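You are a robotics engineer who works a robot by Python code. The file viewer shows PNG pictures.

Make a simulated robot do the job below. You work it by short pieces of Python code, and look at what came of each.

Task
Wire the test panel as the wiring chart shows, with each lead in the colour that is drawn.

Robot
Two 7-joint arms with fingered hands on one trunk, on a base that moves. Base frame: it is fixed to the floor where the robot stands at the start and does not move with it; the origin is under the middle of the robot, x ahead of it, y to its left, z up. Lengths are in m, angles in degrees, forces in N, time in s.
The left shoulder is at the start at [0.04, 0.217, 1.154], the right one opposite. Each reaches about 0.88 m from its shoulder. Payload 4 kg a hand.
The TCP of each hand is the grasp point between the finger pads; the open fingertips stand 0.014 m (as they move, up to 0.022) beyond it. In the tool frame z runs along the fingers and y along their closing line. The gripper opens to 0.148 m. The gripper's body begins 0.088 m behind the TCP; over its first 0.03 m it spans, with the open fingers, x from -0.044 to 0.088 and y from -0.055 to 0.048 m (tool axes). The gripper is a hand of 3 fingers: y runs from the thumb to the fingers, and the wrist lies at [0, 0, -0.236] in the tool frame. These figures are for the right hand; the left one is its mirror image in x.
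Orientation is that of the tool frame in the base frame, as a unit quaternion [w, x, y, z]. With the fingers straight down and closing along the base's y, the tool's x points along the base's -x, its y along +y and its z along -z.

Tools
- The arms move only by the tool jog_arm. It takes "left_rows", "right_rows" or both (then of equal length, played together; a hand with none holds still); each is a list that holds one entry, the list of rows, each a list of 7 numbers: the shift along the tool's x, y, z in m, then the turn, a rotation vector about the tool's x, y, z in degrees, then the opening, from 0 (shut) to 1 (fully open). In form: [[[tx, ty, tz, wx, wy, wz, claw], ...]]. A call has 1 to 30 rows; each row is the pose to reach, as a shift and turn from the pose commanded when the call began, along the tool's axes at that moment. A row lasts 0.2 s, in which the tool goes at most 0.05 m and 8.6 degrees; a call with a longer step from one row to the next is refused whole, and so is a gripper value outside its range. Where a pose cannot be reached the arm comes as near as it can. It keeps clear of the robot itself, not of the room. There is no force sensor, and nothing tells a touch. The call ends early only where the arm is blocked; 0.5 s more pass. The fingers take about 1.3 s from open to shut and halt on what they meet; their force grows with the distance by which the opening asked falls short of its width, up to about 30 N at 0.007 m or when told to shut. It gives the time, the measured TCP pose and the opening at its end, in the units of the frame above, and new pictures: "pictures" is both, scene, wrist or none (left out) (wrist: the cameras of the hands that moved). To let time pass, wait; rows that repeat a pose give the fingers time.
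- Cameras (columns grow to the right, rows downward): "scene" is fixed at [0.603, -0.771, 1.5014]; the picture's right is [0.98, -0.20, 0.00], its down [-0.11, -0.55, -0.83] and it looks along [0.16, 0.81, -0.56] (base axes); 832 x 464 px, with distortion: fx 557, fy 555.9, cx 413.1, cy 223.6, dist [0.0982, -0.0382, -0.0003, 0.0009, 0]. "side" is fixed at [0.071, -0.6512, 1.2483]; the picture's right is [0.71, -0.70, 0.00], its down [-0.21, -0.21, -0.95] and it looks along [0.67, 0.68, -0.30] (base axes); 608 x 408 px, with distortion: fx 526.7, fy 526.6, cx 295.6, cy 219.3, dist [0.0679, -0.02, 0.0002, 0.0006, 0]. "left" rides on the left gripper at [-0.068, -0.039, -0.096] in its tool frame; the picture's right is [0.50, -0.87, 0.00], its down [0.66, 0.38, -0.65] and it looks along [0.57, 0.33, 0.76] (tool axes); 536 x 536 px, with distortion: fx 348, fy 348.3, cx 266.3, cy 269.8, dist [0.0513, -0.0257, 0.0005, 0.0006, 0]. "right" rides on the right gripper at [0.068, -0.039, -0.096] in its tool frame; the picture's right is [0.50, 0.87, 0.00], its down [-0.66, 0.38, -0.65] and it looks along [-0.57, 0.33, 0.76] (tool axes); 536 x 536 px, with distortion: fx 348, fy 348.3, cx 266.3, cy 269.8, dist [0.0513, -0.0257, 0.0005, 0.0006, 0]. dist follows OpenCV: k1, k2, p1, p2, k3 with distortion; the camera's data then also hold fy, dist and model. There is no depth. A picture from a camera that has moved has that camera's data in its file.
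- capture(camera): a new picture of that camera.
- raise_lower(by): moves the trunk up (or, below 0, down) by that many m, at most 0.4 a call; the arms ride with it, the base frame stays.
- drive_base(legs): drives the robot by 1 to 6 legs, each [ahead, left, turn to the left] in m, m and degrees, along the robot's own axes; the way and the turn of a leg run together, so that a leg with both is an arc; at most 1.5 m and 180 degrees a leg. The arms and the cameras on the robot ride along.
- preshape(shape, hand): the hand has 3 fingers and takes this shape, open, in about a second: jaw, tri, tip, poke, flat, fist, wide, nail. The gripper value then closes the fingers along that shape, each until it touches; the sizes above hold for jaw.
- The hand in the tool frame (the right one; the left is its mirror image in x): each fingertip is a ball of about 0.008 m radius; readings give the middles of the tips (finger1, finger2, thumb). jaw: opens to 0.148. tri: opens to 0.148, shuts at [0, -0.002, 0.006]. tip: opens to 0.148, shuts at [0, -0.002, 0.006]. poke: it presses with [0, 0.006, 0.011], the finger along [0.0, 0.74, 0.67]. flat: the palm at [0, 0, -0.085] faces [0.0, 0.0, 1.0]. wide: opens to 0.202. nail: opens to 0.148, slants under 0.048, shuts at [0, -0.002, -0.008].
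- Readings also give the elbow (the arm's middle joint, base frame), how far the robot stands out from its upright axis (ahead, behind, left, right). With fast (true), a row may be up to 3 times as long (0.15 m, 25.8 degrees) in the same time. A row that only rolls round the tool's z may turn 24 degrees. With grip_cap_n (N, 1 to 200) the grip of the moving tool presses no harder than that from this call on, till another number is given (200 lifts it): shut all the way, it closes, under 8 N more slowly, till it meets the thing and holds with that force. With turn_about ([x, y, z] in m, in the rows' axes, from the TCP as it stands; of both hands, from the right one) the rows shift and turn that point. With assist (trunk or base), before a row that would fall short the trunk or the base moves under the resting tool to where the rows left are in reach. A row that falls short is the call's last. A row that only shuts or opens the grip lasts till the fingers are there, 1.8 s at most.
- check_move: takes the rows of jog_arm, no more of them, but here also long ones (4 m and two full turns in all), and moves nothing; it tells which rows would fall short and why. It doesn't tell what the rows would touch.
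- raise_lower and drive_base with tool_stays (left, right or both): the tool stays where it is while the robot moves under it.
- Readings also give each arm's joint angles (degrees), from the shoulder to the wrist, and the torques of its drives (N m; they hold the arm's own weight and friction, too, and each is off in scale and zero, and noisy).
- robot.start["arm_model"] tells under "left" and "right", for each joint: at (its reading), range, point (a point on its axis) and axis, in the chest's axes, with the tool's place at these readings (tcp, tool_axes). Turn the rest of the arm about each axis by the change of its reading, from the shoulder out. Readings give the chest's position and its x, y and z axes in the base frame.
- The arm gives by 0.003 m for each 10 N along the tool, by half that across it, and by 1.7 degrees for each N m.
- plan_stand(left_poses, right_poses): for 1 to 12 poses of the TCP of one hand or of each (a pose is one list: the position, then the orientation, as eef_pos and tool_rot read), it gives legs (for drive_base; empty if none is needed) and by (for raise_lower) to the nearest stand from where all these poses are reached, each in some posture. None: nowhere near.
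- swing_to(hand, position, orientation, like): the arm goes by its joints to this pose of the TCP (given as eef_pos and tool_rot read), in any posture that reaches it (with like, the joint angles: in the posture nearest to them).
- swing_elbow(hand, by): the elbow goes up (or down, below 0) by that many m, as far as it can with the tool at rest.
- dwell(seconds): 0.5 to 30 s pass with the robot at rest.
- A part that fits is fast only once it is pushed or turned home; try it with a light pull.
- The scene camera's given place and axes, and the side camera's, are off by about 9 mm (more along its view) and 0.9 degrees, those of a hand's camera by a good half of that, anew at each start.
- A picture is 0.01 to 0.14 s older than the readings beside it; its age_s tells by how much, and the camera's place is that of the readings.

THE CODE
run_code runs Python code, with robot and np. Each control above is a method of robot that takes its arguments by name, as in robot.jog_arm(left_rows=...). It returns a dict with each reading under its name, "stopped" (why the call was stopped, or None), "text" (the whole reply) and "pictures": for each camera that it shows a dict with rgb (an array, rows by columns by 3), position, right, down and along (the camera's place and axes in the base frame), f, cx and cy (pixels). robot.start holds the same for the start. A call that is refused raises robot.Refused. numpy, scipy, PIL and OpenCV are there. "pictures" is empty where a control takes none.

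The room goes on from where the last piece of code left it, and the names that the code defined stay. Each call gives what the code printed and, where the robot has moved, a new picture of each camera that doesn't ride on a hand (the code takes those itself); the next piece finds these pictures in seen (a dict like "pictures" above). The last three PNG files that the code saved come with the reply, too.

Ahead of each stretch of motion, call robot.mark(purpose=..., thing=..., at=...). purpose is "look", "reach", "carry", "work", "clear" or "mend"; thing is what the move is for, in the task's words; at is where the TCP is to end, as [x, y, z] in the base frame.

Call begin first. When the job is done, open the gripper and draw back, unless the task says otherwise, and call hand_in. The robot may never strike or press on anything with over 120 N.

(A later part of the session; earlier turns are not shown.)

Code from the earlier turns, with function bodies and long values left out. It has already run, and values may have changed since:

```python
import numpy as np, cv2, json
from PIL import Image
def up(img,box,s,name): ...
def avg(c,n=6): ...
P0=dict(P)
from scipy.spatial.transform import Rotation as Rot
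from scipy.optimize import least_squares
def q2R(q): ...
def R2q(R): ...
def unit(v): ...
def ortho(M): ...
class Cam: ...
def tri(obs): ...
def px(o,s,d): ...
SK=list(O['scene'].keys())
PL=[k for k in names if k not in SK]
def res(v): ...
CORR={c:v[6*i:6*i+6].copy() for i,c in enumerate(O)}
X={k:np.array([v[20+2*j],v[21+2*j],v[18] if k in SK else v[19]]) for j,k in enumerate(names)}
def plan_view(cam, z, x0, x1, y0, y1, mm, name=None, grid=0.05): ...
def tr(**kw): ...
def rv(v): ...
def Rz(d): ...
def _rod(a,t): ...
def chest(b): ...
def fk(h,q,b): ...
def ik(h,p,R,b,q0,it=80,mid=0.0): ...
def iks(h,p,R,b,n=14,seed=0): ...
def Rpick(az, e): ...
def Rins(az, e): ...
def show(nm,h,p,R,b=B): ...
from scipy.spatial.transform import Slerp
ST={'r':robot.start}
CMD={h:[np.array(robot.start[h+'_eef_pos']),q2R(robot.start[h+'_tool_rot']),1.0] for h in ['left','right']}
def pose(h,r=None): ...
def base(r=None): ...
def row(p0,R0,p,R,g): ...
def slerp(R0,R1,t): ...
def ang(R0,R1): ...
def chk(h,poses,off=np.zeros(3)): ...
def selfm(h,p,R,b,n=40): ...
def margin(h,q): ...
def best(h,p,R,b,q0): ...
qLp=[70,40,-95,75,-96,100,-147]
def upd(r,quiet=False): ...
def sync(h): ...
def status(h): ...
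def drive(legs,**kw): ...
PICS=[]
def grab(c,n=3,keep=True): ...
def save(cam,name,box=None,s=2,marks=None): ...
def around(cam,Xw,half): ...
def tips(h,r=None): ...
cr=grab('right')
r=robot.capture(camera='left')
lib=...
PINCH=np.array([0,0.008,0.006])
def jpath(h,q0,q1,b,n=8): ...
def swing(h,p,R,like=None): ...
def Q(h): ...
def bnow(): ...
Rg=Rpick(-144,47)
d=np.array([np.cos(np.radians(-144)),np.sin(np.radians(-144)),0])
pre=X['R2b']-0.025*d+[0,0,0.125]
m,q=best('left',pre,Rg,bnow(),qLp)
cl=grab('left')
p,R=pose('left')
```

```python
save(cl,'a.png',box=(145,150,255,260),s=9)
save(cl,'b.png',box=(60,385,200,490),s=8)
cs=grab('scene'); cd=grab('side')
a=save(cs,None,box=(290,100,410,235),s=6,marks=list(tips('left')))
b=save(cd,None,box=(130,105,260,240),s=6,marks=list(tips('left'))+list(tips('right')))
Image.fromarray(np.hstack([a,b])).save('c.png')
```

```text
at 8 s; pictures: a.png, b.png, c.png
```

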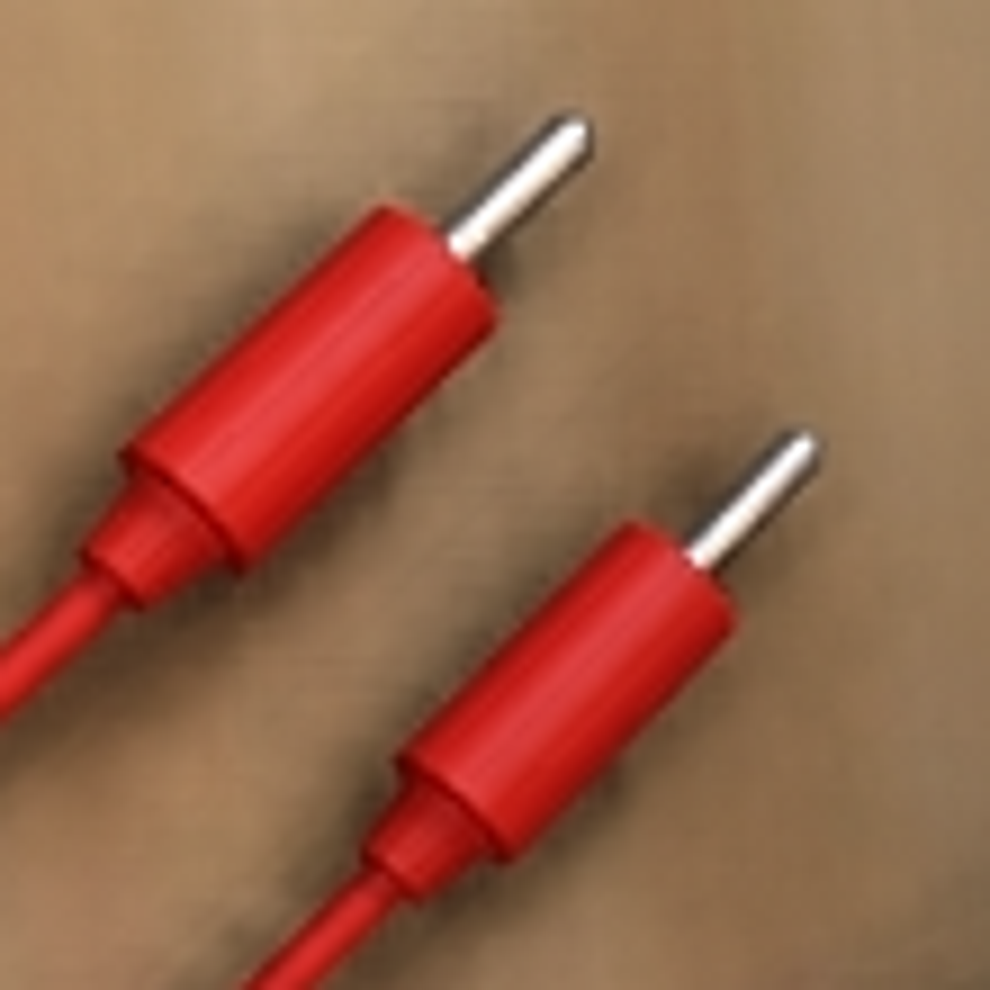

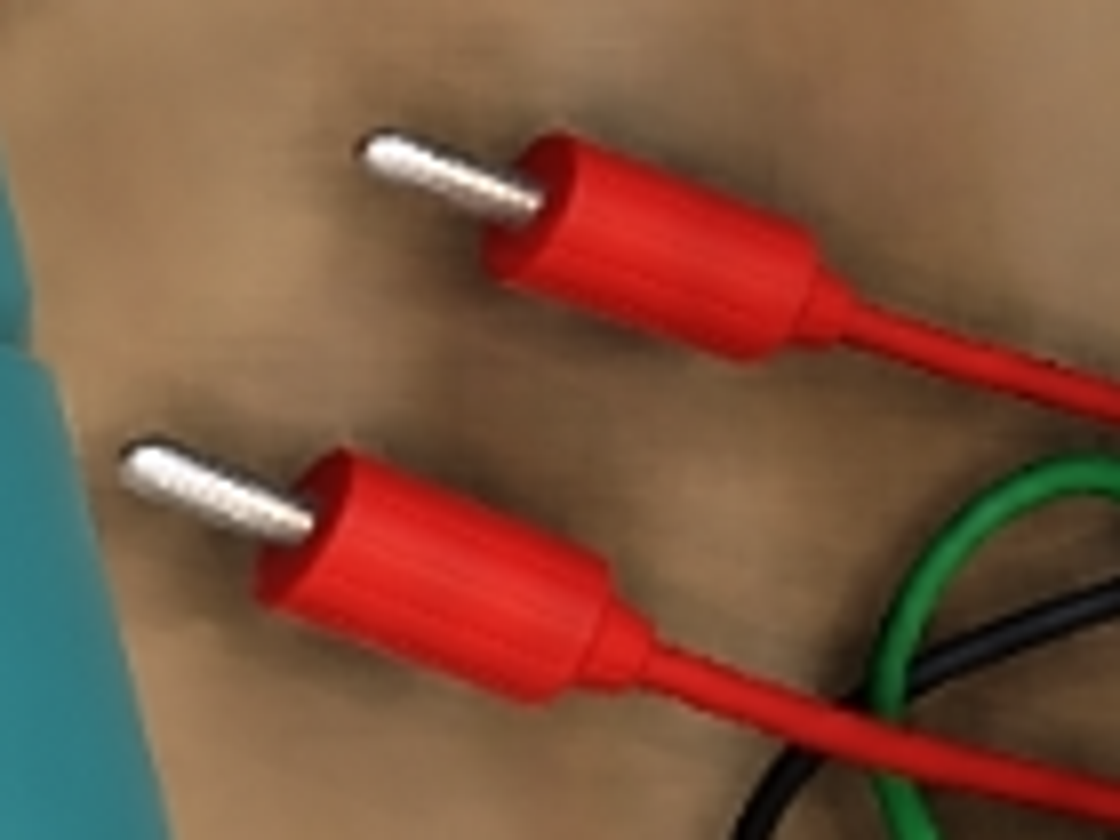

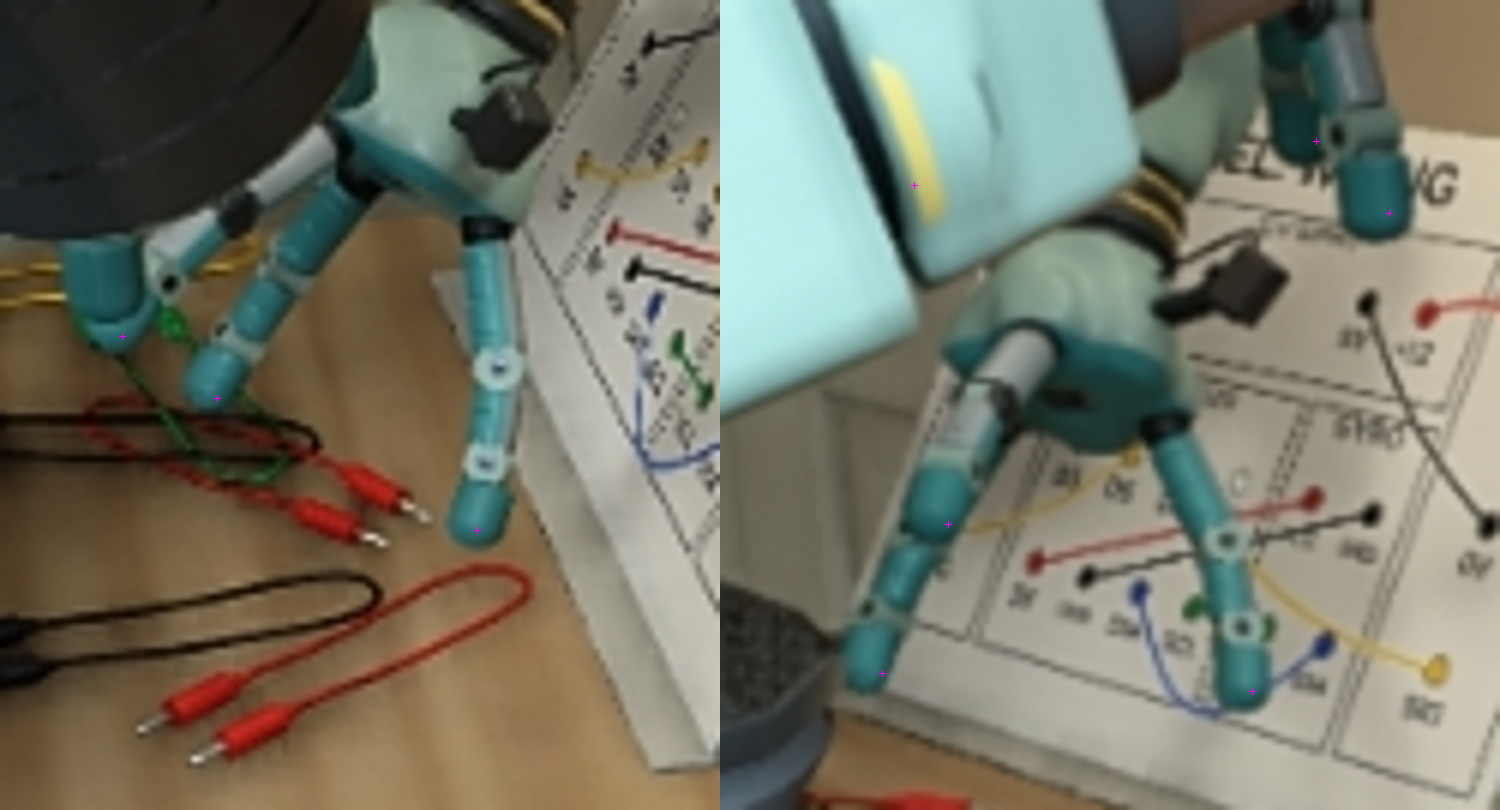

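```python
lib=r'''
from scipy.spatial import ConvexHull
from scipy.ndimage import map_coordinates
DIM=dict(rb=0.006,Lb=0.026,Lp=0.016,rs=0.0065,hs=0.02)
def frame(a):
    a=unit(a); u=unit(np.cross(a,[0,0,1.]) if abs(a[2])<0.9 else np.cross(a,[0,1.,0])); return np.array([u,np.cross(a,u),a]).T
def contour(cam,p,a,prof,step=1.2):
    # prof: list of (s,r); returns object-frame points, pixels, normals
    th=np.linspace(0,2*np.pi,48,endpoint=False); F=frame(a)
    L=np.vstack([np.c_[r*np.cos(th),r*np.sin(th),np.full(48,s)] for s,r in prof])
    uv=cam.proj(p+L@F.T); hv=ConvexHull(uv).vertices
    U=uv[np.r_[hv,hv[0]]]; LL=L[np.r_[hv,hv[0]]]
    sl=np.r_[0,np.cumsum(np.linalg.norm(np.diff(U,axis=0),axis=1))]
    t=np.arange(0,sl[-1],step); i=np.clip(np.searchsorted(sl,t,side='right')-1,0,len(hv)-1); f=((t-sl[i])/(sl[i+1]-sl[i]))[:,None]
    Lp=LL[i]*(1-f)+LL[i+1]*f; tg=U[i+1]-U[i]; tg/=np.linalg.norm(tg,axis=1,keepdims=True); n=np.c_[tg[:,1],-tg[:,0]]
    u=cam.proj(p+Lp@F.T)
    if np.mean(np.sum(n*(u-u.mean(0)),1))<0: n=-n
    return Lp,u,n
def inside(cam,p,a,prof,uv,pad=1.0):
    th=np.linspace(0,2*np.pi,24,endpoint=False); F=frame(a)
    L=np.vstack([np.c_[r*np.cos(th),r*np.sin(th),np.full(24,s)] for s,r in prof])
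    e=ConvexHull(cam.proj(p+L@F.T)).equations
    return (uv@e[:,:2].T+e[:,2]).max(1)<pad
def lab(cam):
    if not hasattr(cam,'_lab'): cam._lab=cv2.cvtColor(cam.rgb.astype(np.float32)/255,cv2.COLOR_RGB2LAB)
    return cam._lab
def edges(cam,u,n,w,wl=0.7):
    t=np.arange(-w-0.75,w+0.76,0.25); pts=u[:,None]+t[None,:,None]*n[:,None]; Lb=lab(cam)
    v=np.stack([map_coordinates(Lb[...,k],[pts[...,1],pts[...,0]],order=1,mode='nearest') for k in range(3)],-1)*[wl,1,1]
    g=np.linalg.norm(v[:,6:]-v[:,:-6],axis=-1); tt=t[3:-3]
    k=np.argmax(g*np.exp(-0.5*(tt/(1.2*w))**2),1); ok=(k>0)&(k<len(tt)-1); k=np.clip(k,1,len(tt)-2); i=np.arange(len(u))
    a,b,c=g[i,k-1],g[i,k],g[i,k+1]; den=a-2*b+c; d=np.where(den<-1e-6,0.5*(a-c)/np.minimum(den,-1e-6),0)
    H,W=cam.rgb.shape[:2]; ok&=(u[:,0]>2)&(u[:,0]<W-3)&(u[:,1]>2)&(u[:,1]<H-3)
    return u+(tt[k]+0.25*np.clip(d,-1,1))[:,None]*n,np.where(ok,np.clip((b-2)/10,0,1),0)
def profs():
    D=DIM
    return dict(body=[(0,D['rb']),(-D['Lb'],D['rb'])],pin=[(0,.002),(D['Lp']-.002,.002),(D['Lp']-.001,.0017),(D['Lp']-.0003,.001),(D['Lp'],.0002)],
      rel=[(-D['Lb'],.0045),(-D['Lb']-.007,.003)],sock=[(0,D['rs']),(-D['hs'],D['rs'])],
      tip=[(-.012,.0098),(.002,.0098),(.005,.0085),(.007,.006),(.008,.003)])
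def teal(cam,u):
    Lb=lab(cam); a=map_coordinates(Lb[...,1],[u[:,1],u[:,0]],order=1,mode='nearest'); b=map_coordinates(Lb[...,2],[u[:,1],u[:,0]],order=1,mode='nearest')
    return (a<-7)&(b<6)
def fit(cams,mk,v0,kind='plug',ws=(4,3,2,1.5,1.5),prior=None,usepin=True,mask=None):
    # mk(v)->(p,a)
    v=np.array(v0,float); info=[]
    for w in ws:
        p,a=mk(v); Pf=profs(); data=[]
        for cam in cams:
            parts={'plug':['body','pin'] if usepin else ['body'],'sock':['sock'],'tip':['tip']}[kind]
            for part in parts:
                L,u,n=contour(cam,p,a,Pf[part]); keep=np.ones(len(u),bool)
                if part=='body': keep&=~inside(cam,p,a,Pf['pin'][:2],u)&~inside(cam,p,a,Pf['rel'],u)
                if part=='pin': keep&=(L[:,2]>0.002)&~(inside(cam,p,a,Pf['body'],u)&((cam.p-p)@a<0))
                if part=='tip': keep&=L[:,2]>-0.009
                if kind!='tip': keep&=~teal(cam,u-n*1.0)
                if mask is not None: keep&=mask(cam,part,L,u)
                L,u,n=L[keep],u[keep],n[keep]
                if len(u)==0: continue
                ww=w if part!='pin' else min(w,max(1.0,0.002*cam.fx/np.linalg.norm(cam.p-p)*0.6))
                e,wt=edges(cam,u,n,ww)
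                if part=='pin': wt=wt*0.5
                data.append((cam,L@frame(a).T,e,n,wt))
        a0=a
        def rs(x):
            p,a=mk(x); c=np.cross(a0,a); M=rv(c)
            r=[(np.sum((cam.proj(p+L@M.T)-e)*n,1)*wt) for cam,L,e,n,wt in data]
            if prior is not None: r.append(prior(x))
            return np.concatenate(r)
        s=least_squares(rs,v,loss='cauchy',f_scale=max(0.4,w/4),x_scale=1e-3); v=s.x
    r=rs(v); return v,float(np.median(np.abs(r[r!=0]))) if (r!=0).any() else 9
def dirv(az,el=0): az,el=np.radians([az,el]); return np.array([np.cos(az)*np.cos(el),np.sin(az)*np.cos(el),np.sin(el)])
def fit_flat(cams,c,az,z=None,**kw):
    # c: centre of the body; returns centre, az
    z0=c[2] if z is None else z
    mk=lambda v:(np.array([v[0],v[1],z0])+dirv(v[2]*1e3)*DIM['Lb']/2,dirv(v[2]*1e3))
    v,e=fit(cams,mk,[c[0],c[1],az/1e3],**kw); return np.array([v[0],v[1],z0]),v[2]*1e3,e
def fit_sock(cams,c,**kw):
    v,e=fit(cams,lambda v:(np.array([v[0],v[1],c[2]]),np.array([0,0,1.])),c[:2],kind='sock',**kw); return np.array([v[0],v[1],c[2]]),e
def draw(cam,items,ctr,half,s):
    box=around(cam,ctr,half); im=save(cam,None,box=box,s=s); Pf=profs()
    for kind,p,a in items:
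        for part in {'plug':['body','pin'],'sock':['sock'],'tip':['tip']}[kind]:
            L,u,n=contour(cam,p,a,Pf[part],step=max(5/s,0.7))
            for q in (u-box[:2]+.5)*s-.5: cv2.circle(im,(int(round(q[0])),int(round(q[1]))),0 if s<5 else 1,(0,255,255),-1)
    return im
def tile(ims,name,cols=5):
    h=max(i.shape[0] for i in ims); w=max(i.shape[1] for i in ims); rows=(len(ims)+cols-1)//cols; cols=min(cols,len(ims))
    T=np.zeros((rows*h,cols*w,3),np.uint8)
    for k,i in enumerate(ims): T[(k//cols)*h:(k//cols)*h+i.shape[0],(k%cols)*w:(k%cols)*w+i.shape[1]]=i
    Image.fromarray(T).save(name)
def plugitem(c,az): return ('plug',c+dirv(az)*DIM['Lb']/2,dirv(az))
'''
exec(lib); open('lib6.py','w').write(lib)
for uv in [(122,460),(248,568),(385,203),(500,315),(590,118)]:
    print(cl.onz(np.array([145,150])+np.array(uv)/9-.5,0.8058))
AZ=dict(R2a=-145,R2b=-143,K2a=192,K2b=190,R1a=-62,R1b=-52,K1a=179,K1b=177,Ga=100,Gb=100,Y1a=196,Y1b=200,K3a=57,K3b=57,Ba=-6,Bb=-6)
ims=[]
for k in ['R2a','R2b','K2a','K2b','R1a','R1b']:
    c,az,e=fit_flat([cl],X[k],AZ[k]); print(k,c,round(az,1),round(e,2)); ims.append(draw(cl,[plugitem(c,az)],c,40,5))
tile(ims,'a.png',3)
```

```text
[0.6488 0.2806 0.8058]
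[0.6406 0.289  0.8058]
[0.6271 0.2641 0.8058]
[0.6189 0.2725 0.8058]
[0.61   0.2586 0.8058]
R2a [0.6159 0.3013 0.8058] -143.1 0.15
R2b [0.6341 0.2767 0.8058] -143.3 0.19
K2a [0.5368 0.3625 0.8058] 191.7 0.09
K2b [0.5431 0.3325 0.8058] 191.2 0.11
R1a [0.6999 0.451  0.8058] -51.8 0.13
R1b [0.6794 0.4279 0.8058] -46.1 0.13
at 8 s; pictures: a.png
```

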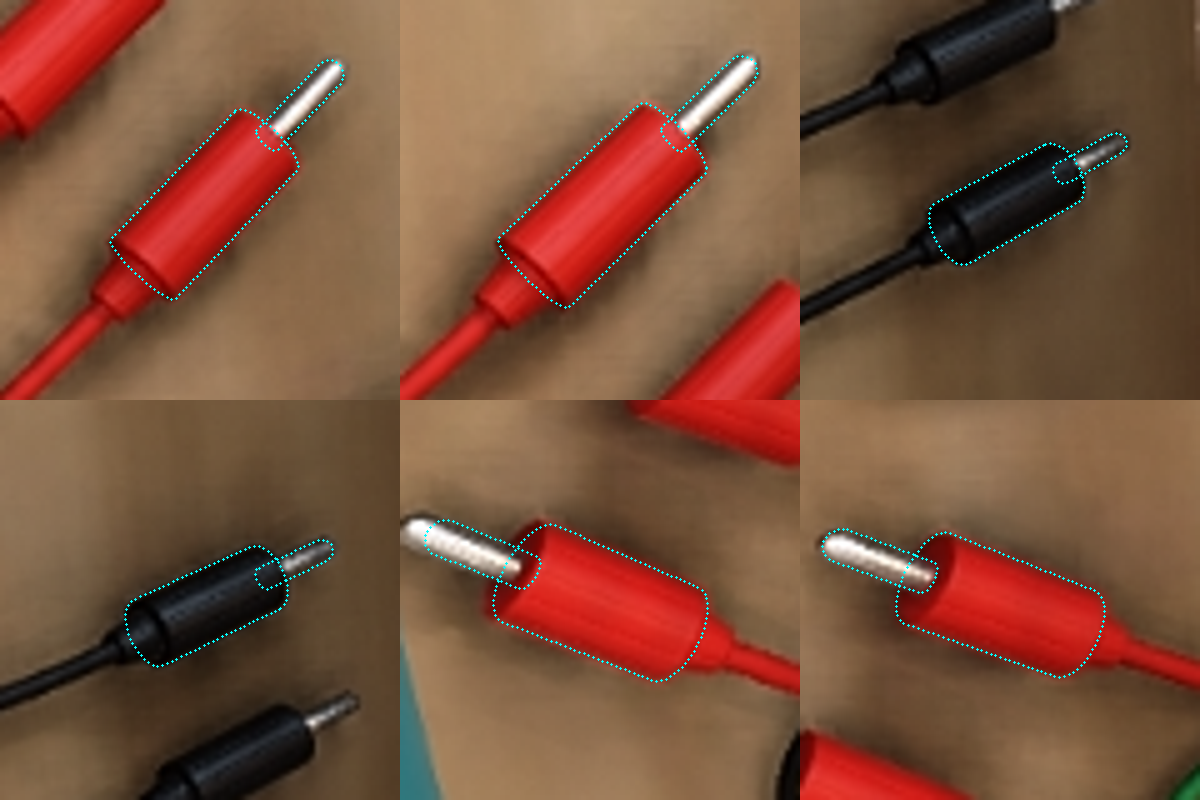

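```python
lib=r'''
OBS=[]  # (cam, key, uv, sigma)
def obs_plug(cam,k,init=None,ims=None,**kw):
    c0=X[k] if init is None else cam.onz(np.array(init,float),X[k][2])
    c,az,e=fit_flat([cam],c0,AZ[k],**kw); OBS.append((cam,k,cam.proj(c),0.3))
    if ims is not None: ims.append(draw(cam,[plugitem(c,az)],c,25,4))
    return c,az,e
def obs_sock(cam,k,init=None,ims=None,**kw):
    c0=X[k] if init is None else cam.onz(np.array(init,float),X[k][2])
    c,e=fit_sock([cam],c0,**kw); OBS.append((cam,k,cam.proj(c),0.25))
    if ims is not None: ims.append(draw(cam,[('sock',c,np.array([0,0,1.]))],c-[0,0,.01],25,4))
    return c,e
def fit_tip(cam,t,a,**kw):
    v,e=fit([cam],lambda v:(t+cam.R[:,0]*v[0]+cam.R[:,1]*v[1],a),[0,0],kind='tip',**kw)
    return t+cam.R[:,0]*v[0]+cam.R[:,1]*v[1],e
'''
exec(lib); open('lib7.py','w').write(lib)
def mkcam(p,name,st):
    c=Cam(p,CORR[name]); c.name=name; c.raw=p; c.st=st; PICS.append(c); c.id=len(PICS)-1; return c
s0=mkcam(P0['scene'],'scene',robot.start); d0=mkcam(P0['side'],'side',robot.start); r0=mkcam(P0['right'],'right',robot.start)
l1,r1,l2,s2,d2=PICS[:5]
ims=[]
for k in SK: obs_sock(s0,k,ims=ims,ws=(2,1.5,1.5))
for k in SK: obs_sock(d0,k,ims=ims,ws=(2,1.5,1.5))
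for k in ['LSIG','V5','SDA','D3','L12']: obs_sock(r0,k,ims=ims,ws=(2,1.5,1.5))
for k in ['LSIG','V5','D3','L12']: obs_sock(r1,k,ims=ims,ws=(3,2,1.5,1.5))
tile(ims,'a.png',9)
ims=[]
for cam in [s0,d0]:
    for k in PL: obs_plug(cam,k,ims=ims,ws=(2,1.5,1.5),usepin=False)
for k in [k for k in PL if k[0]!='Y']: obs_plug(r0,k,ims=ims,ws=(2,1.5,1.5),usepin=False)
for k in ['Ba','K3a','K3b','R2a','R2b','K2a','K2b','R1a','R1b']: obs_plug(r1,k,ims=ims,ws=(3,2,1.5,1.5),usepin=False)
for k,uv in dict(Gb=(217,106),Ga=(247.5,134),K1a=(346,147),K1b=(378,136),Y1b=(258,197),Y1a=(241,216)).items(): print(k,obs_plug(l1,k,uv,ims=ims,usepin=False))
for k in ['R2a','R2b','K2a','K2b','R1a','R1b']: obs_plug(l2,k,ims=ims,usepin=False)
tile(ims,'b.png',9)
ims=[]; TOBS=[]
for cam,h,i in [(s0,'left',0),(s0,'left',1),(s0,'left',2),(s0,'right',1),(s0,'right',2),(s2,'left',0),(s2,'left',1),(d2,'left',0),(d2,'left',1),(d2,'right',0),(d0,'right',0)]:
    t=tips(h,cam.st)[i]; a=pose(h,cam.st)[1][:,2]; c,e=fit_tip(cam,t,a); TOBS.append((cam,t,cam.proj(c))); ims.append(draw(cam,[('tip',c,a)],c,20,5))
tile(ims,'c.png',6)
```

```text
Gb (array([0.6173, 0.6128, 0.8058]), np.float64(107.14750406582519), 0.14333669184207254)
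Ga (array([0.5842, 0.6021, 0.8058]), np.float64(105.71060007862742), 0.08683050910783818)
K1a (array([0.5244, 0.527 , 0.8058]), np.float64(172.46023576003478), 0.04508164330333542)
K1b (array([0.5201, 0.4976, 0.8058]), np.float64(170.47138830663076), 0.031611608081488635)
Y1b (array([0.5215, 0.6286, 0.8058]), np.float64(196.96667672565385), 0.39842020878501994)
Y1a (array([0.5124, 0.6573, 0.8058]), np.float64(197.59275345458812), 0.3393488434551413)
at 8 s; pictures: a.png, b.png, c.png
```

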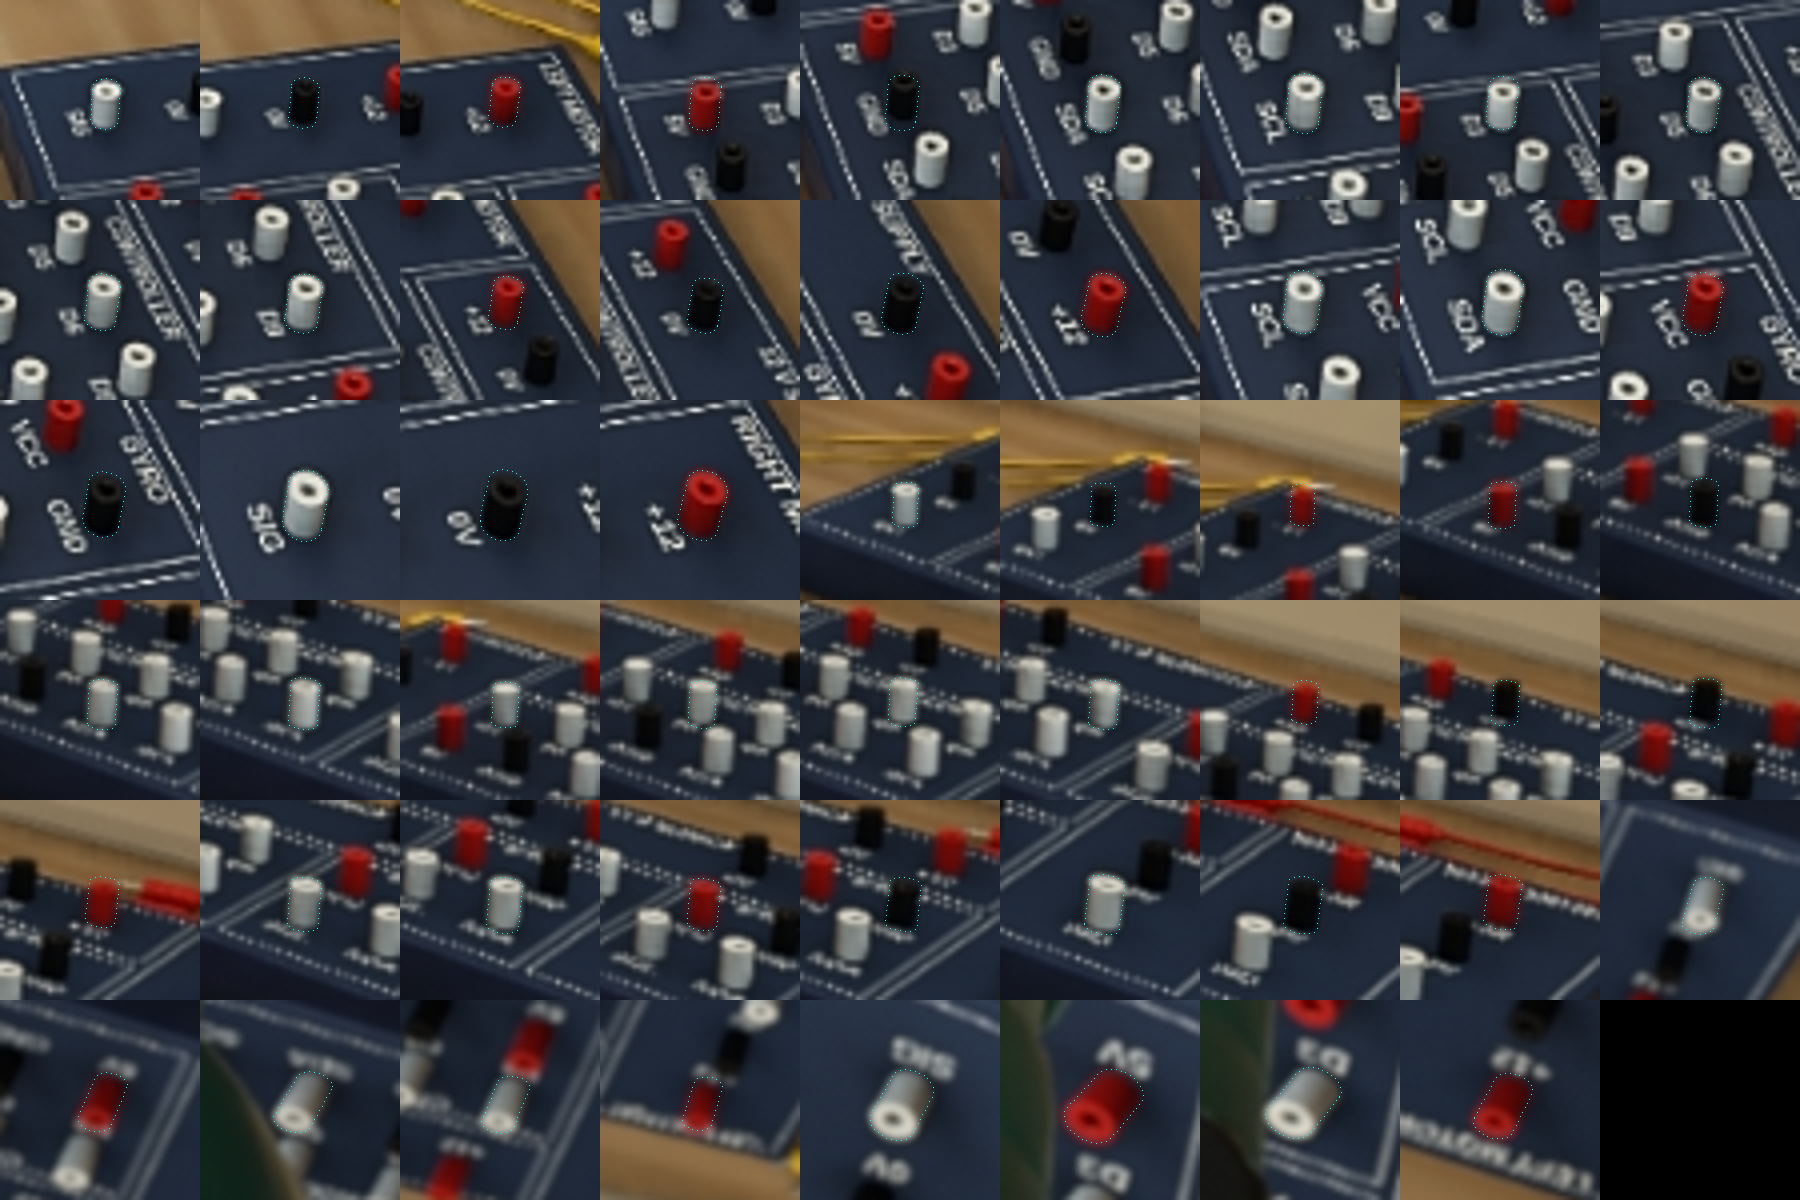

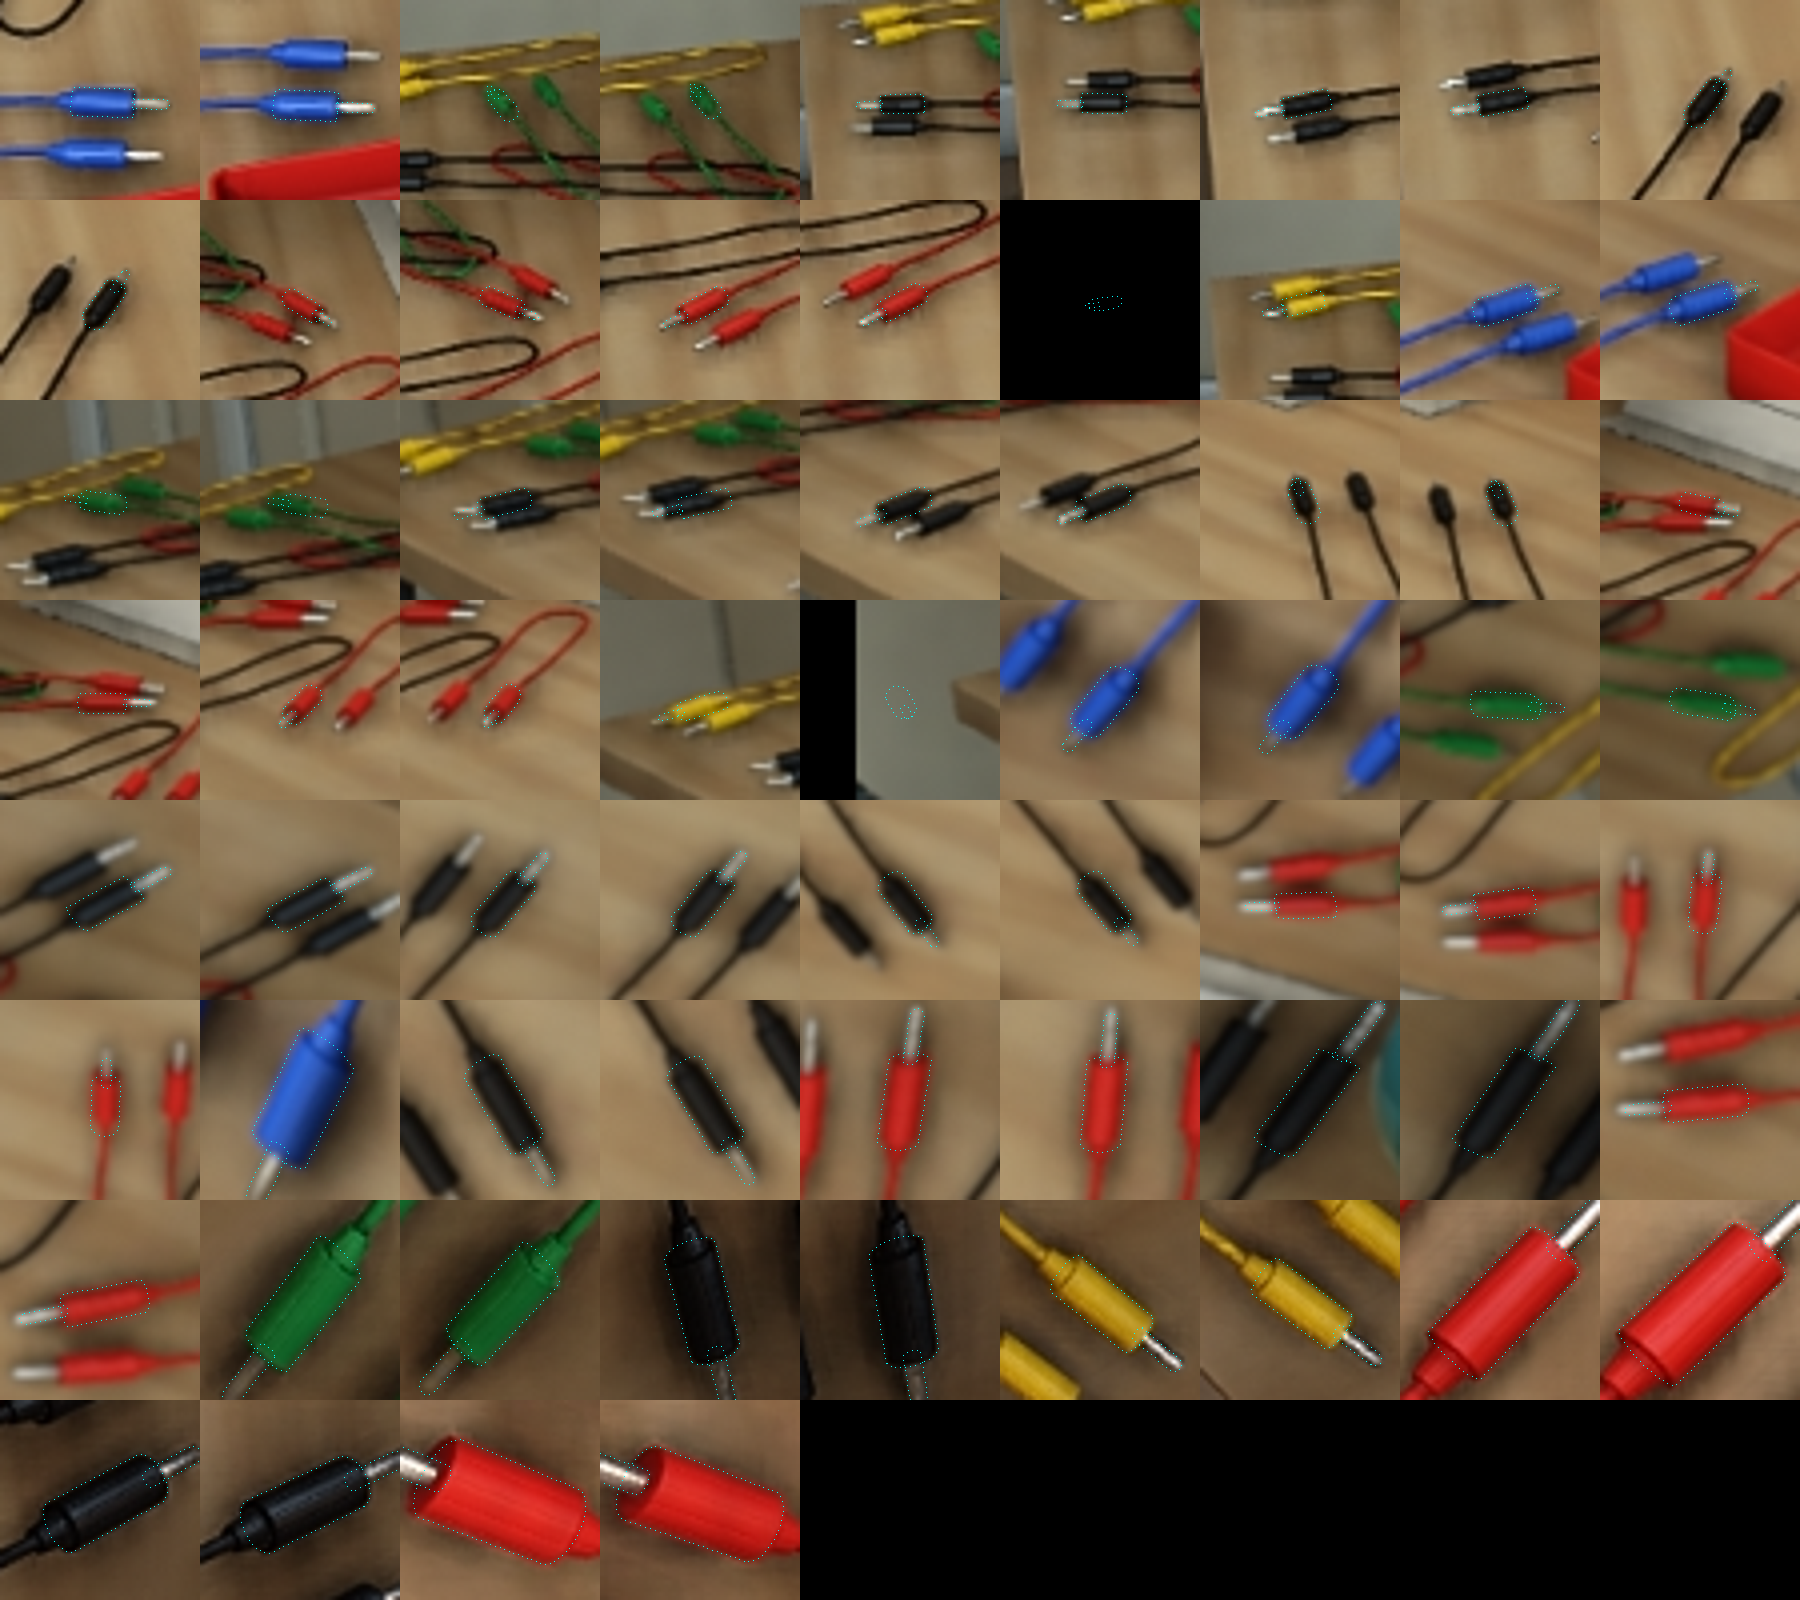

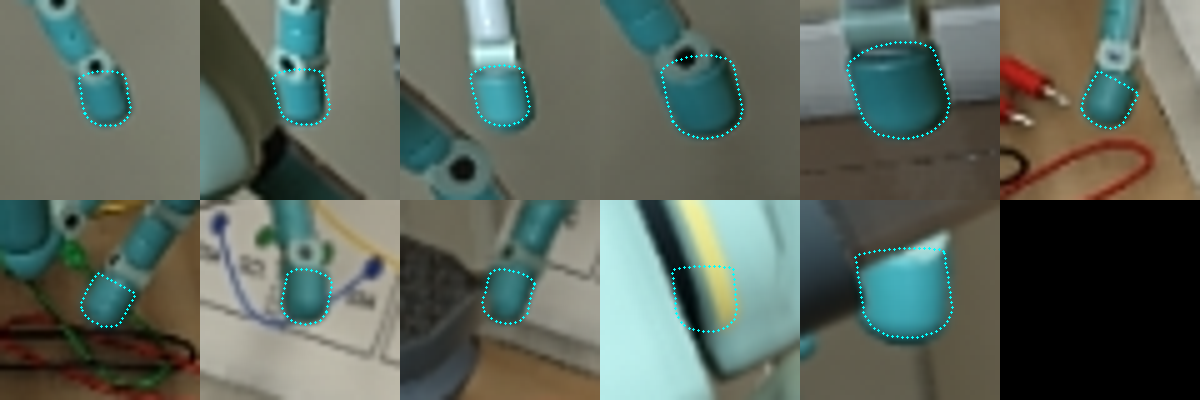

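```python
OBS=[o for o in OBS if np.linalg.norm(o[0].proj(X[o[1]])-o[2])<(20 if o[0] is l1 else 5)]
OBS=[(c,k,uv,(s if (k in SK or c.name=='left' or c is r1) else 0.55)) for c,k,uv,s in OBS]
TOBS=[t for i,t in enumerate(TOBS) if i not in(2,9,10)]
lib=r'''
MOUNT={'right':(np.array([0.068,-0.039,-0.096]),ortho(np.array([[0.5,0.866,0],[-0.6555,0.3785,-0.6535],[-0.566,0.3268,0.757]]).T)),
       'left':(np.array([-0.068,-0.039,-0.096]),ortho(np.array([[0.5,-0.866,0],[0.6555,0.3785,-0.6535],[0.566,0.3268,0.757]]).T))}
def rebase(c,mode):
    p=c.raw; c.R0=ortho(np.array([p['right'],p['down'],p['along']]).T); c.p0=np.array(p['position'],float)
    if c.name in MOUNT and mode=='eef':
        t,R=pose(c.name,c.st); c.p0=t+R@MOUNT[c.name][0]; c.R0=R@MOUNT[c.name][1]
def BA(mode='cam',sp=0.0007,sr=0.1,apply=True,verbose=True):
    cn=['scene','side','left','right']; pics=[]
    for o in OBS+TOBS:
        if not any(o[0] is p for p in pics): pics.append(o[0])
    for c in pics: rebase(c,mode)
    hp=[p for p in pics if p.name in MOUNT]; keys=sorted(set(o[1] for o in OBS)); ki={k:i for i,k in enumerate(keys)}
    n0=24+6*len(hp); grp=[]
    for c in pics:
        oo=[o for o in OBS if o[0] is c]; tt=[o for o in TOBS if o[0] is c]
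        grp.append((c,np.array([ki[o[1]] for o in oo],int),np.array([o[2] for o in oo]).reshape(-1,2),np.array([o[3] for o in oo]),np.array([o[1] for o in tt]).reshape(-1,3),np.array([o[2] for o in tt]).reshape(-1,2)))
    iss=np.array([k in SK for k in keys])
    def un(v):
        for c in pics:
            cc=v[6*cn.index(c.name):][:6].copy()
            for j,q in enumerate(hp):
                if q is c: cc+=v[24+6*j:30+6*j]
            c.set(cc)
        return np.c_[v[n0+2:].reshape(-1,2),np.where(iss,v[n0],v[n0+1])]
    def rob(x): return np.sign(x)*np.sqrt(2*1.5**2*(np.sqrt(1+(x/1.5)**2)-1))
    def rs(v):
        Xs=un(v); r=[]
        for i in range(4):
            s=1 if i<2 else 0.55; r+=[v[6*i:6*i+3]/(0.006*s),v[6*i+3:6*i+6]/(np.radians(0.55)*s)]
        w=v[24:n0].reshape(-1,6); r+=[(w[:,:3]/sp).ravel(),(w[:,3:]/np.radians(sr)).ravel()]
        for c,i,uv,s,t,tuv in grp:
            if len(i): r.append(rob(((c.proj(Xs[i])-uv)/s[:,None]).ravel()))
            if len(t): r.append(rob(((c.proj(t)-tuv)/(0.4+0.0008*c.fx/np.linalg.norm(t-c.p,axis=1))[:,None]).ravel()))
        return np.concatenate(r)
    v0=np.r_[np.concatenate([CORR[c] for c in cn]),np.zeros(6*len(hp)),X['L12'][2],X[PL[0]][2],np.concatenate([X[k][:2] for k in keys])]
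    s=least_squares(rs,v0,x_scale=1e-3); v=s.x; Xs=un(v); sd=np.sqrt(np.diag(np.linalg.inv(s.jac.T@s.jac)))
    if verbose:
        print(mode,'cost',round(s.cost,1),'n',len(s.fun),'z',v[n0:n0+2],sd[n0:n0+2])
        for i,c in enumerate(cn): print(' ',c,(v[6*i:6*i+3]*1e3).round(1),np.degrees(v[6*i+3:6*i+6]).round(2),'sd',(sd[6*i:6*i+3]*1e3).round(1))
        for j,q in enumerate(hp): print('   pic',q.id,q.name,(v[24+6*j:27+6*j]*1e3).round(1),np.degrees(v[27+6*j:30+6*j]).round(2))
    if apply:
        for i,c in enumerate(cn): CORR[c]=v[6*i:6*i+6].copy()
        for k in X: X[k]=np.r_[X[k][:2],v[n0] if k in SK else v[n0+1]]
        for k in keys: X[k]=Xs[ki[k]]
    return dict(zip(keys,Xs))
'''
exec(lib); open('lib8.py','w').write(lib)
for mode in ['cam','eef']:
    Y=BA(mode,apply=False); print(Y['R2b'],Y['L12'],Y['R12'])
```

```text
cam cost 98.1 n 298 z [0.8604 0.8064] [0.0012 0.0011]
  scene [-1.3  2.4  1.5] [ 0.09  0.36 -0.97] sd [2.3 1.7 2.5]
  side [-1.3 -5.5 -4.7] [-0.43  0.25 -0.09] sd [2.6 2.3 2.3]
  left [-2.6 -3.8  1. ] [ 0.56 -0.05 -0.02] sd [1.4 1.6 1.3]
  right [-1.3  1.   1. ] [-0.23 -0.22  0.39] sd [1.5 1.4 1.2]
   pic 7 right [-0.1 -0.1  0.1] [-0.04 -0.04  0.02]
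   pic 1 right [ 0.   0.2 -0.1] [0.01 0.02 0.03]
   pic 0 left [-0.  -0.1 -0. ] [ 0.02 -0.03  0.05]
   pic 2 left [-0.1 -0.   0.1] [ 0.05  0.02 -0.05]
[0.6366 0.2706 0.8064] [0.934  0.0222 0.8604] [ 0.9393 -0.3333  0.8604]
eef cost 99.6 n 298 z [0.8605 0.8067] [0.0012 0.0011]
  scene [-0.8  2.4  1.3] [ 0.09  0.33 -0.96] sd [2.3 1.7 2.5]
  side [-0.6 -5.8 -4.9] [-0.44  0.22 -0.08] sd [2.6 2.3 2.3]
  left [-2.8 -3.1  0.4] [ 0.51  0.03 -0.09] sd [1.4 1.6 1.3]
  right [-1.5  1.   1.8] [-0.22 -0.24  0.37] sd [1.5 1.4 1.2]
   pic 7 right [ 0.2 -0.2  0.4] [-0.02 -0.01 -0.03]
   pic 1 right [-0.2  0.3 -0.3] [-0.01 -0.02  0.07]
   pic 0 left [ 0.  -0.2  0. ] [ 0.02 -0.02  0.04]
   pic 2 left [-0.1  0.  -0. ] [ 0.04  0.02 -0.05]
[0.6362 0.27   0.8067] [0.9338 0.0219 0.8605] [ 0.9393 -0.3335  0.8605]
at 8 s; pictures: none, as the robot has not moved
```

```python
BA('cam',verbose=False)
lib=r'''
from scipy.ndimage import gaussian_filter1d
def traj(start,wps,v=0.035,w=7.0,vg=0.3,blend=0.12,n=None,ease=0.6):
    # start, wps: (p,R,g). Returns poses, one per row; corners are rounded
    K=[start]+list(wps); c=[max(np.linalg.norm(np.array(b[0])-a[0])/v,ang(a[1],b[1])/w,abs(b[2]-a[2])/vg,1e-3) for a,b in zip(K[:-1],K[1:])]
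    T=np.r_[0,np.cumsum(c)]; M=600; s=np.linspace(0,T[-1],M)
    Pp=np.array([[np.interp(x,T,[k[0][j] for k in K]) for j in range(3)] for x in s]); G=np.interp(s,T,[k[2] for k in K])
    Qq=Slerp(T,Rot.from_matrix([k[1] for k in K]))(s).as_quat()
    for i in range(1,M):
        if Qq[i]@Qq[i-1]<0: Qq[i]*=-1
    A=np.c_[Pp,Qq,G]
    if len(K)>2 and blend>0:
        sg=min(blend*T[-1],0.35*min(c))/T[-1]*M
        E=np.vstack([2*A[0]-A[:0:-1],A,2*A[-1]-A[-2::-1]]); A=gaussian_filter1d(E,max(sg,.1),axis=0)[M-1:2*M-1]
    N=n or max(1,int(np.ceil(T[-1]*(1+0.3*ease))))
    while True:
        t=np.arange(1,N+1)/N; u=(1-ease)*t+ease*(3*t*t-2*t**3); out=[]
        for x in u*(M-1):
            i=min(int(x),M-2); a=A[i]+(A[i+1]-A[i])*(x-i); out.append((a[:3],Rot.from_quat(a[3:7]).as_matrix(),float(np.clip(a[7],0,1))))
        out[-1]=(np.array(K[-1][0],float),K[-1][1],float(K[-1][2])); sq=[start]+out
        if all(np.linalg.norm(b[0]-a[0])<0.049 and ang(a[1],b[1])<8.45 for a,b in zip(sq[:-1],sq[1:])): return out
        N+=1
def play(seqs,check=True,quiet=False,**kw):
    N=max(len(s) for s in seqs.values()); seqs={h:list(s)+[s[-1]]*(N-len(s)) for h,s in seqs.items()}
    k=int(np.ceil(N/30)); m=int(np.ceil(N/k))
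    if check:
        st=max(1,int(np.ceil(N/29))); idx=sorted(set(list(range(st-1,N,st))+[N-1]))
        t=robot.check_move(**{h+'_rows':[[row(CMD[h][0],CMD[h][1],*s[i]) for i in idx]] for h,s in seqs.items()})
        bad=[(kk,vv) for kk,vv in t.items() if 'short' in kk]
        if any(not str(vv).lower().startswith(('no','nowhere')) for kk,vv in bad): print('CHECK',t['text']); raise RuntimeError('would fall short')
    for i in range(0,N,m):
        r=upd(robot.jog_arm(**{h+'_rows':[[row(CMD[h][0],CMD[h][1],*x) for x in s[i:i+m]]] for h,s in seqs.items()},**kw))
        for h,s in seqs.items(): CMD[h]=list(s[i:i+m][-1])
        if r.get('stopped'):
            for h in seqs: status(h); sync(h)
            raise RuntimeError('stopped')
    if not quiet:
        for h in seqs: status(h)
    return r
def go(h,wps,check=True,cap=None,quiet=False,**kw):
    return play({h:traj(tuple(CMD[h]),wps,**kw)},check=check,quiet=quiet,**({} if cap is None else dict(grip_cap_n=cap)))
def gpose(c,az,e,back=0.005,up=0.0025):
    R=Rpick(az,e); return c-back*dirv(az)+[0,0,up]-R@PINCH,R
'''
exec(lib); open('lib9.py','w').write(lib)
c,az,e=fit_flat([l2],X['R2b'],-143); print(c,az)
pg,Rg=gpose(c,az,47); print(pg)
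print(chk('left',[(pg+[0,0,0.04],Rg)]))
```

```text
[0.6368 0.2707 0.8064] -142.39046563844872
[0.6393 0.2727 0.8187]
{'stopped': None, 'text': 'every row is in reach\nleft fingertips at the last pose, as now bent (base frame): [[0.703, 0.232, 0.826], [0.616, 0.345, 0.826], [0.588, 0.234, 0.91]]', 'every row is in reach': '', 'left fingertips at the last pose, as now bent (base frame)': [[0.703, 0.232, 0.826], [0.616, 0.345, 0.826], [0.588, 0.234, 0.91]], 'pictures': {}}
at 8 s; pictures: scene, side
```

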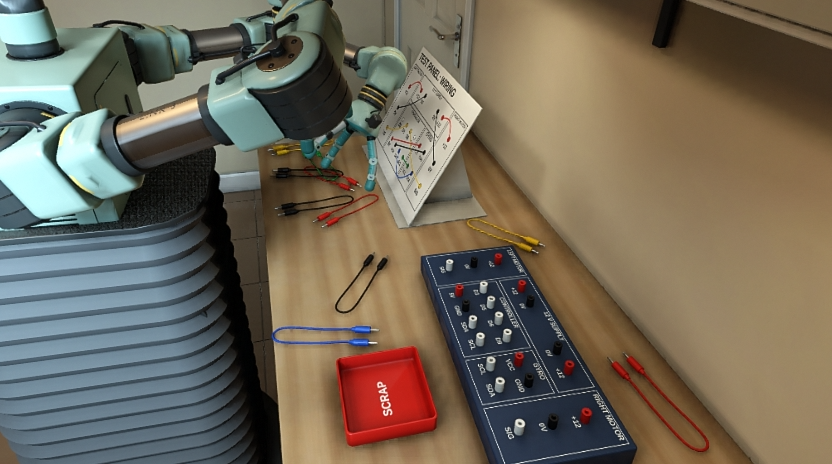

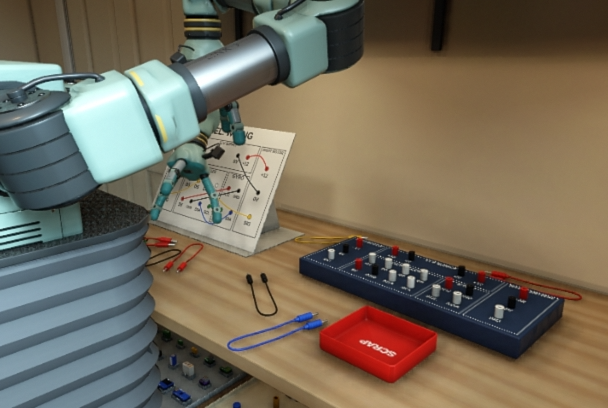

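```python
p0=CMD['left'][0]; p1=pg+[0,0,0.03]
go('left',[(0.4*p0+0.6*p1,Rg,0.25),(p1,Rg,0.16)],v=0.02,vg=0.2)
l3=grab('left'); save(l3,'a.png',marks=list(X.values())+list(tips('left')))
p,R=pose('left'); print(R.T@(l3.p0-p))
s3=grab('scene'); d3=grab('side')
a=save(s3,None,box=(290,120,410,250),s=6,marks=list(tips('left')))
b=save(d3,None,box=(130,160,260,290),s=6,marks=list(tips('left')))
Image.fromarray(np.hstack([a,b])).save('c.png')
```

```text
left joints allow a turn about the tool's z of : [30.0, -310.0]
left t 9.9 p [0.6392 0.2723 0.8488] err mm [-0.1 -0.4  0.1] deg 0.46 gap 0.0354 q [  77.   39.  -93.   84.  -88.  103. -136.] elb [0.5517, 0.5423, 1.0862]
   tips [[-0.0199, 0.0107, 0.0058], [0.0202, 0.0113, 0.0063], [-0.0004, -0.0312, 0.0061]] tau [11.39, 1.73, 8.1, 0.7, 0.86, 0.15, 0.13]
[-0.0673 -0.0382 -0.098 ]
at 10 s; pictures: scene, side, a.png, c.png
```

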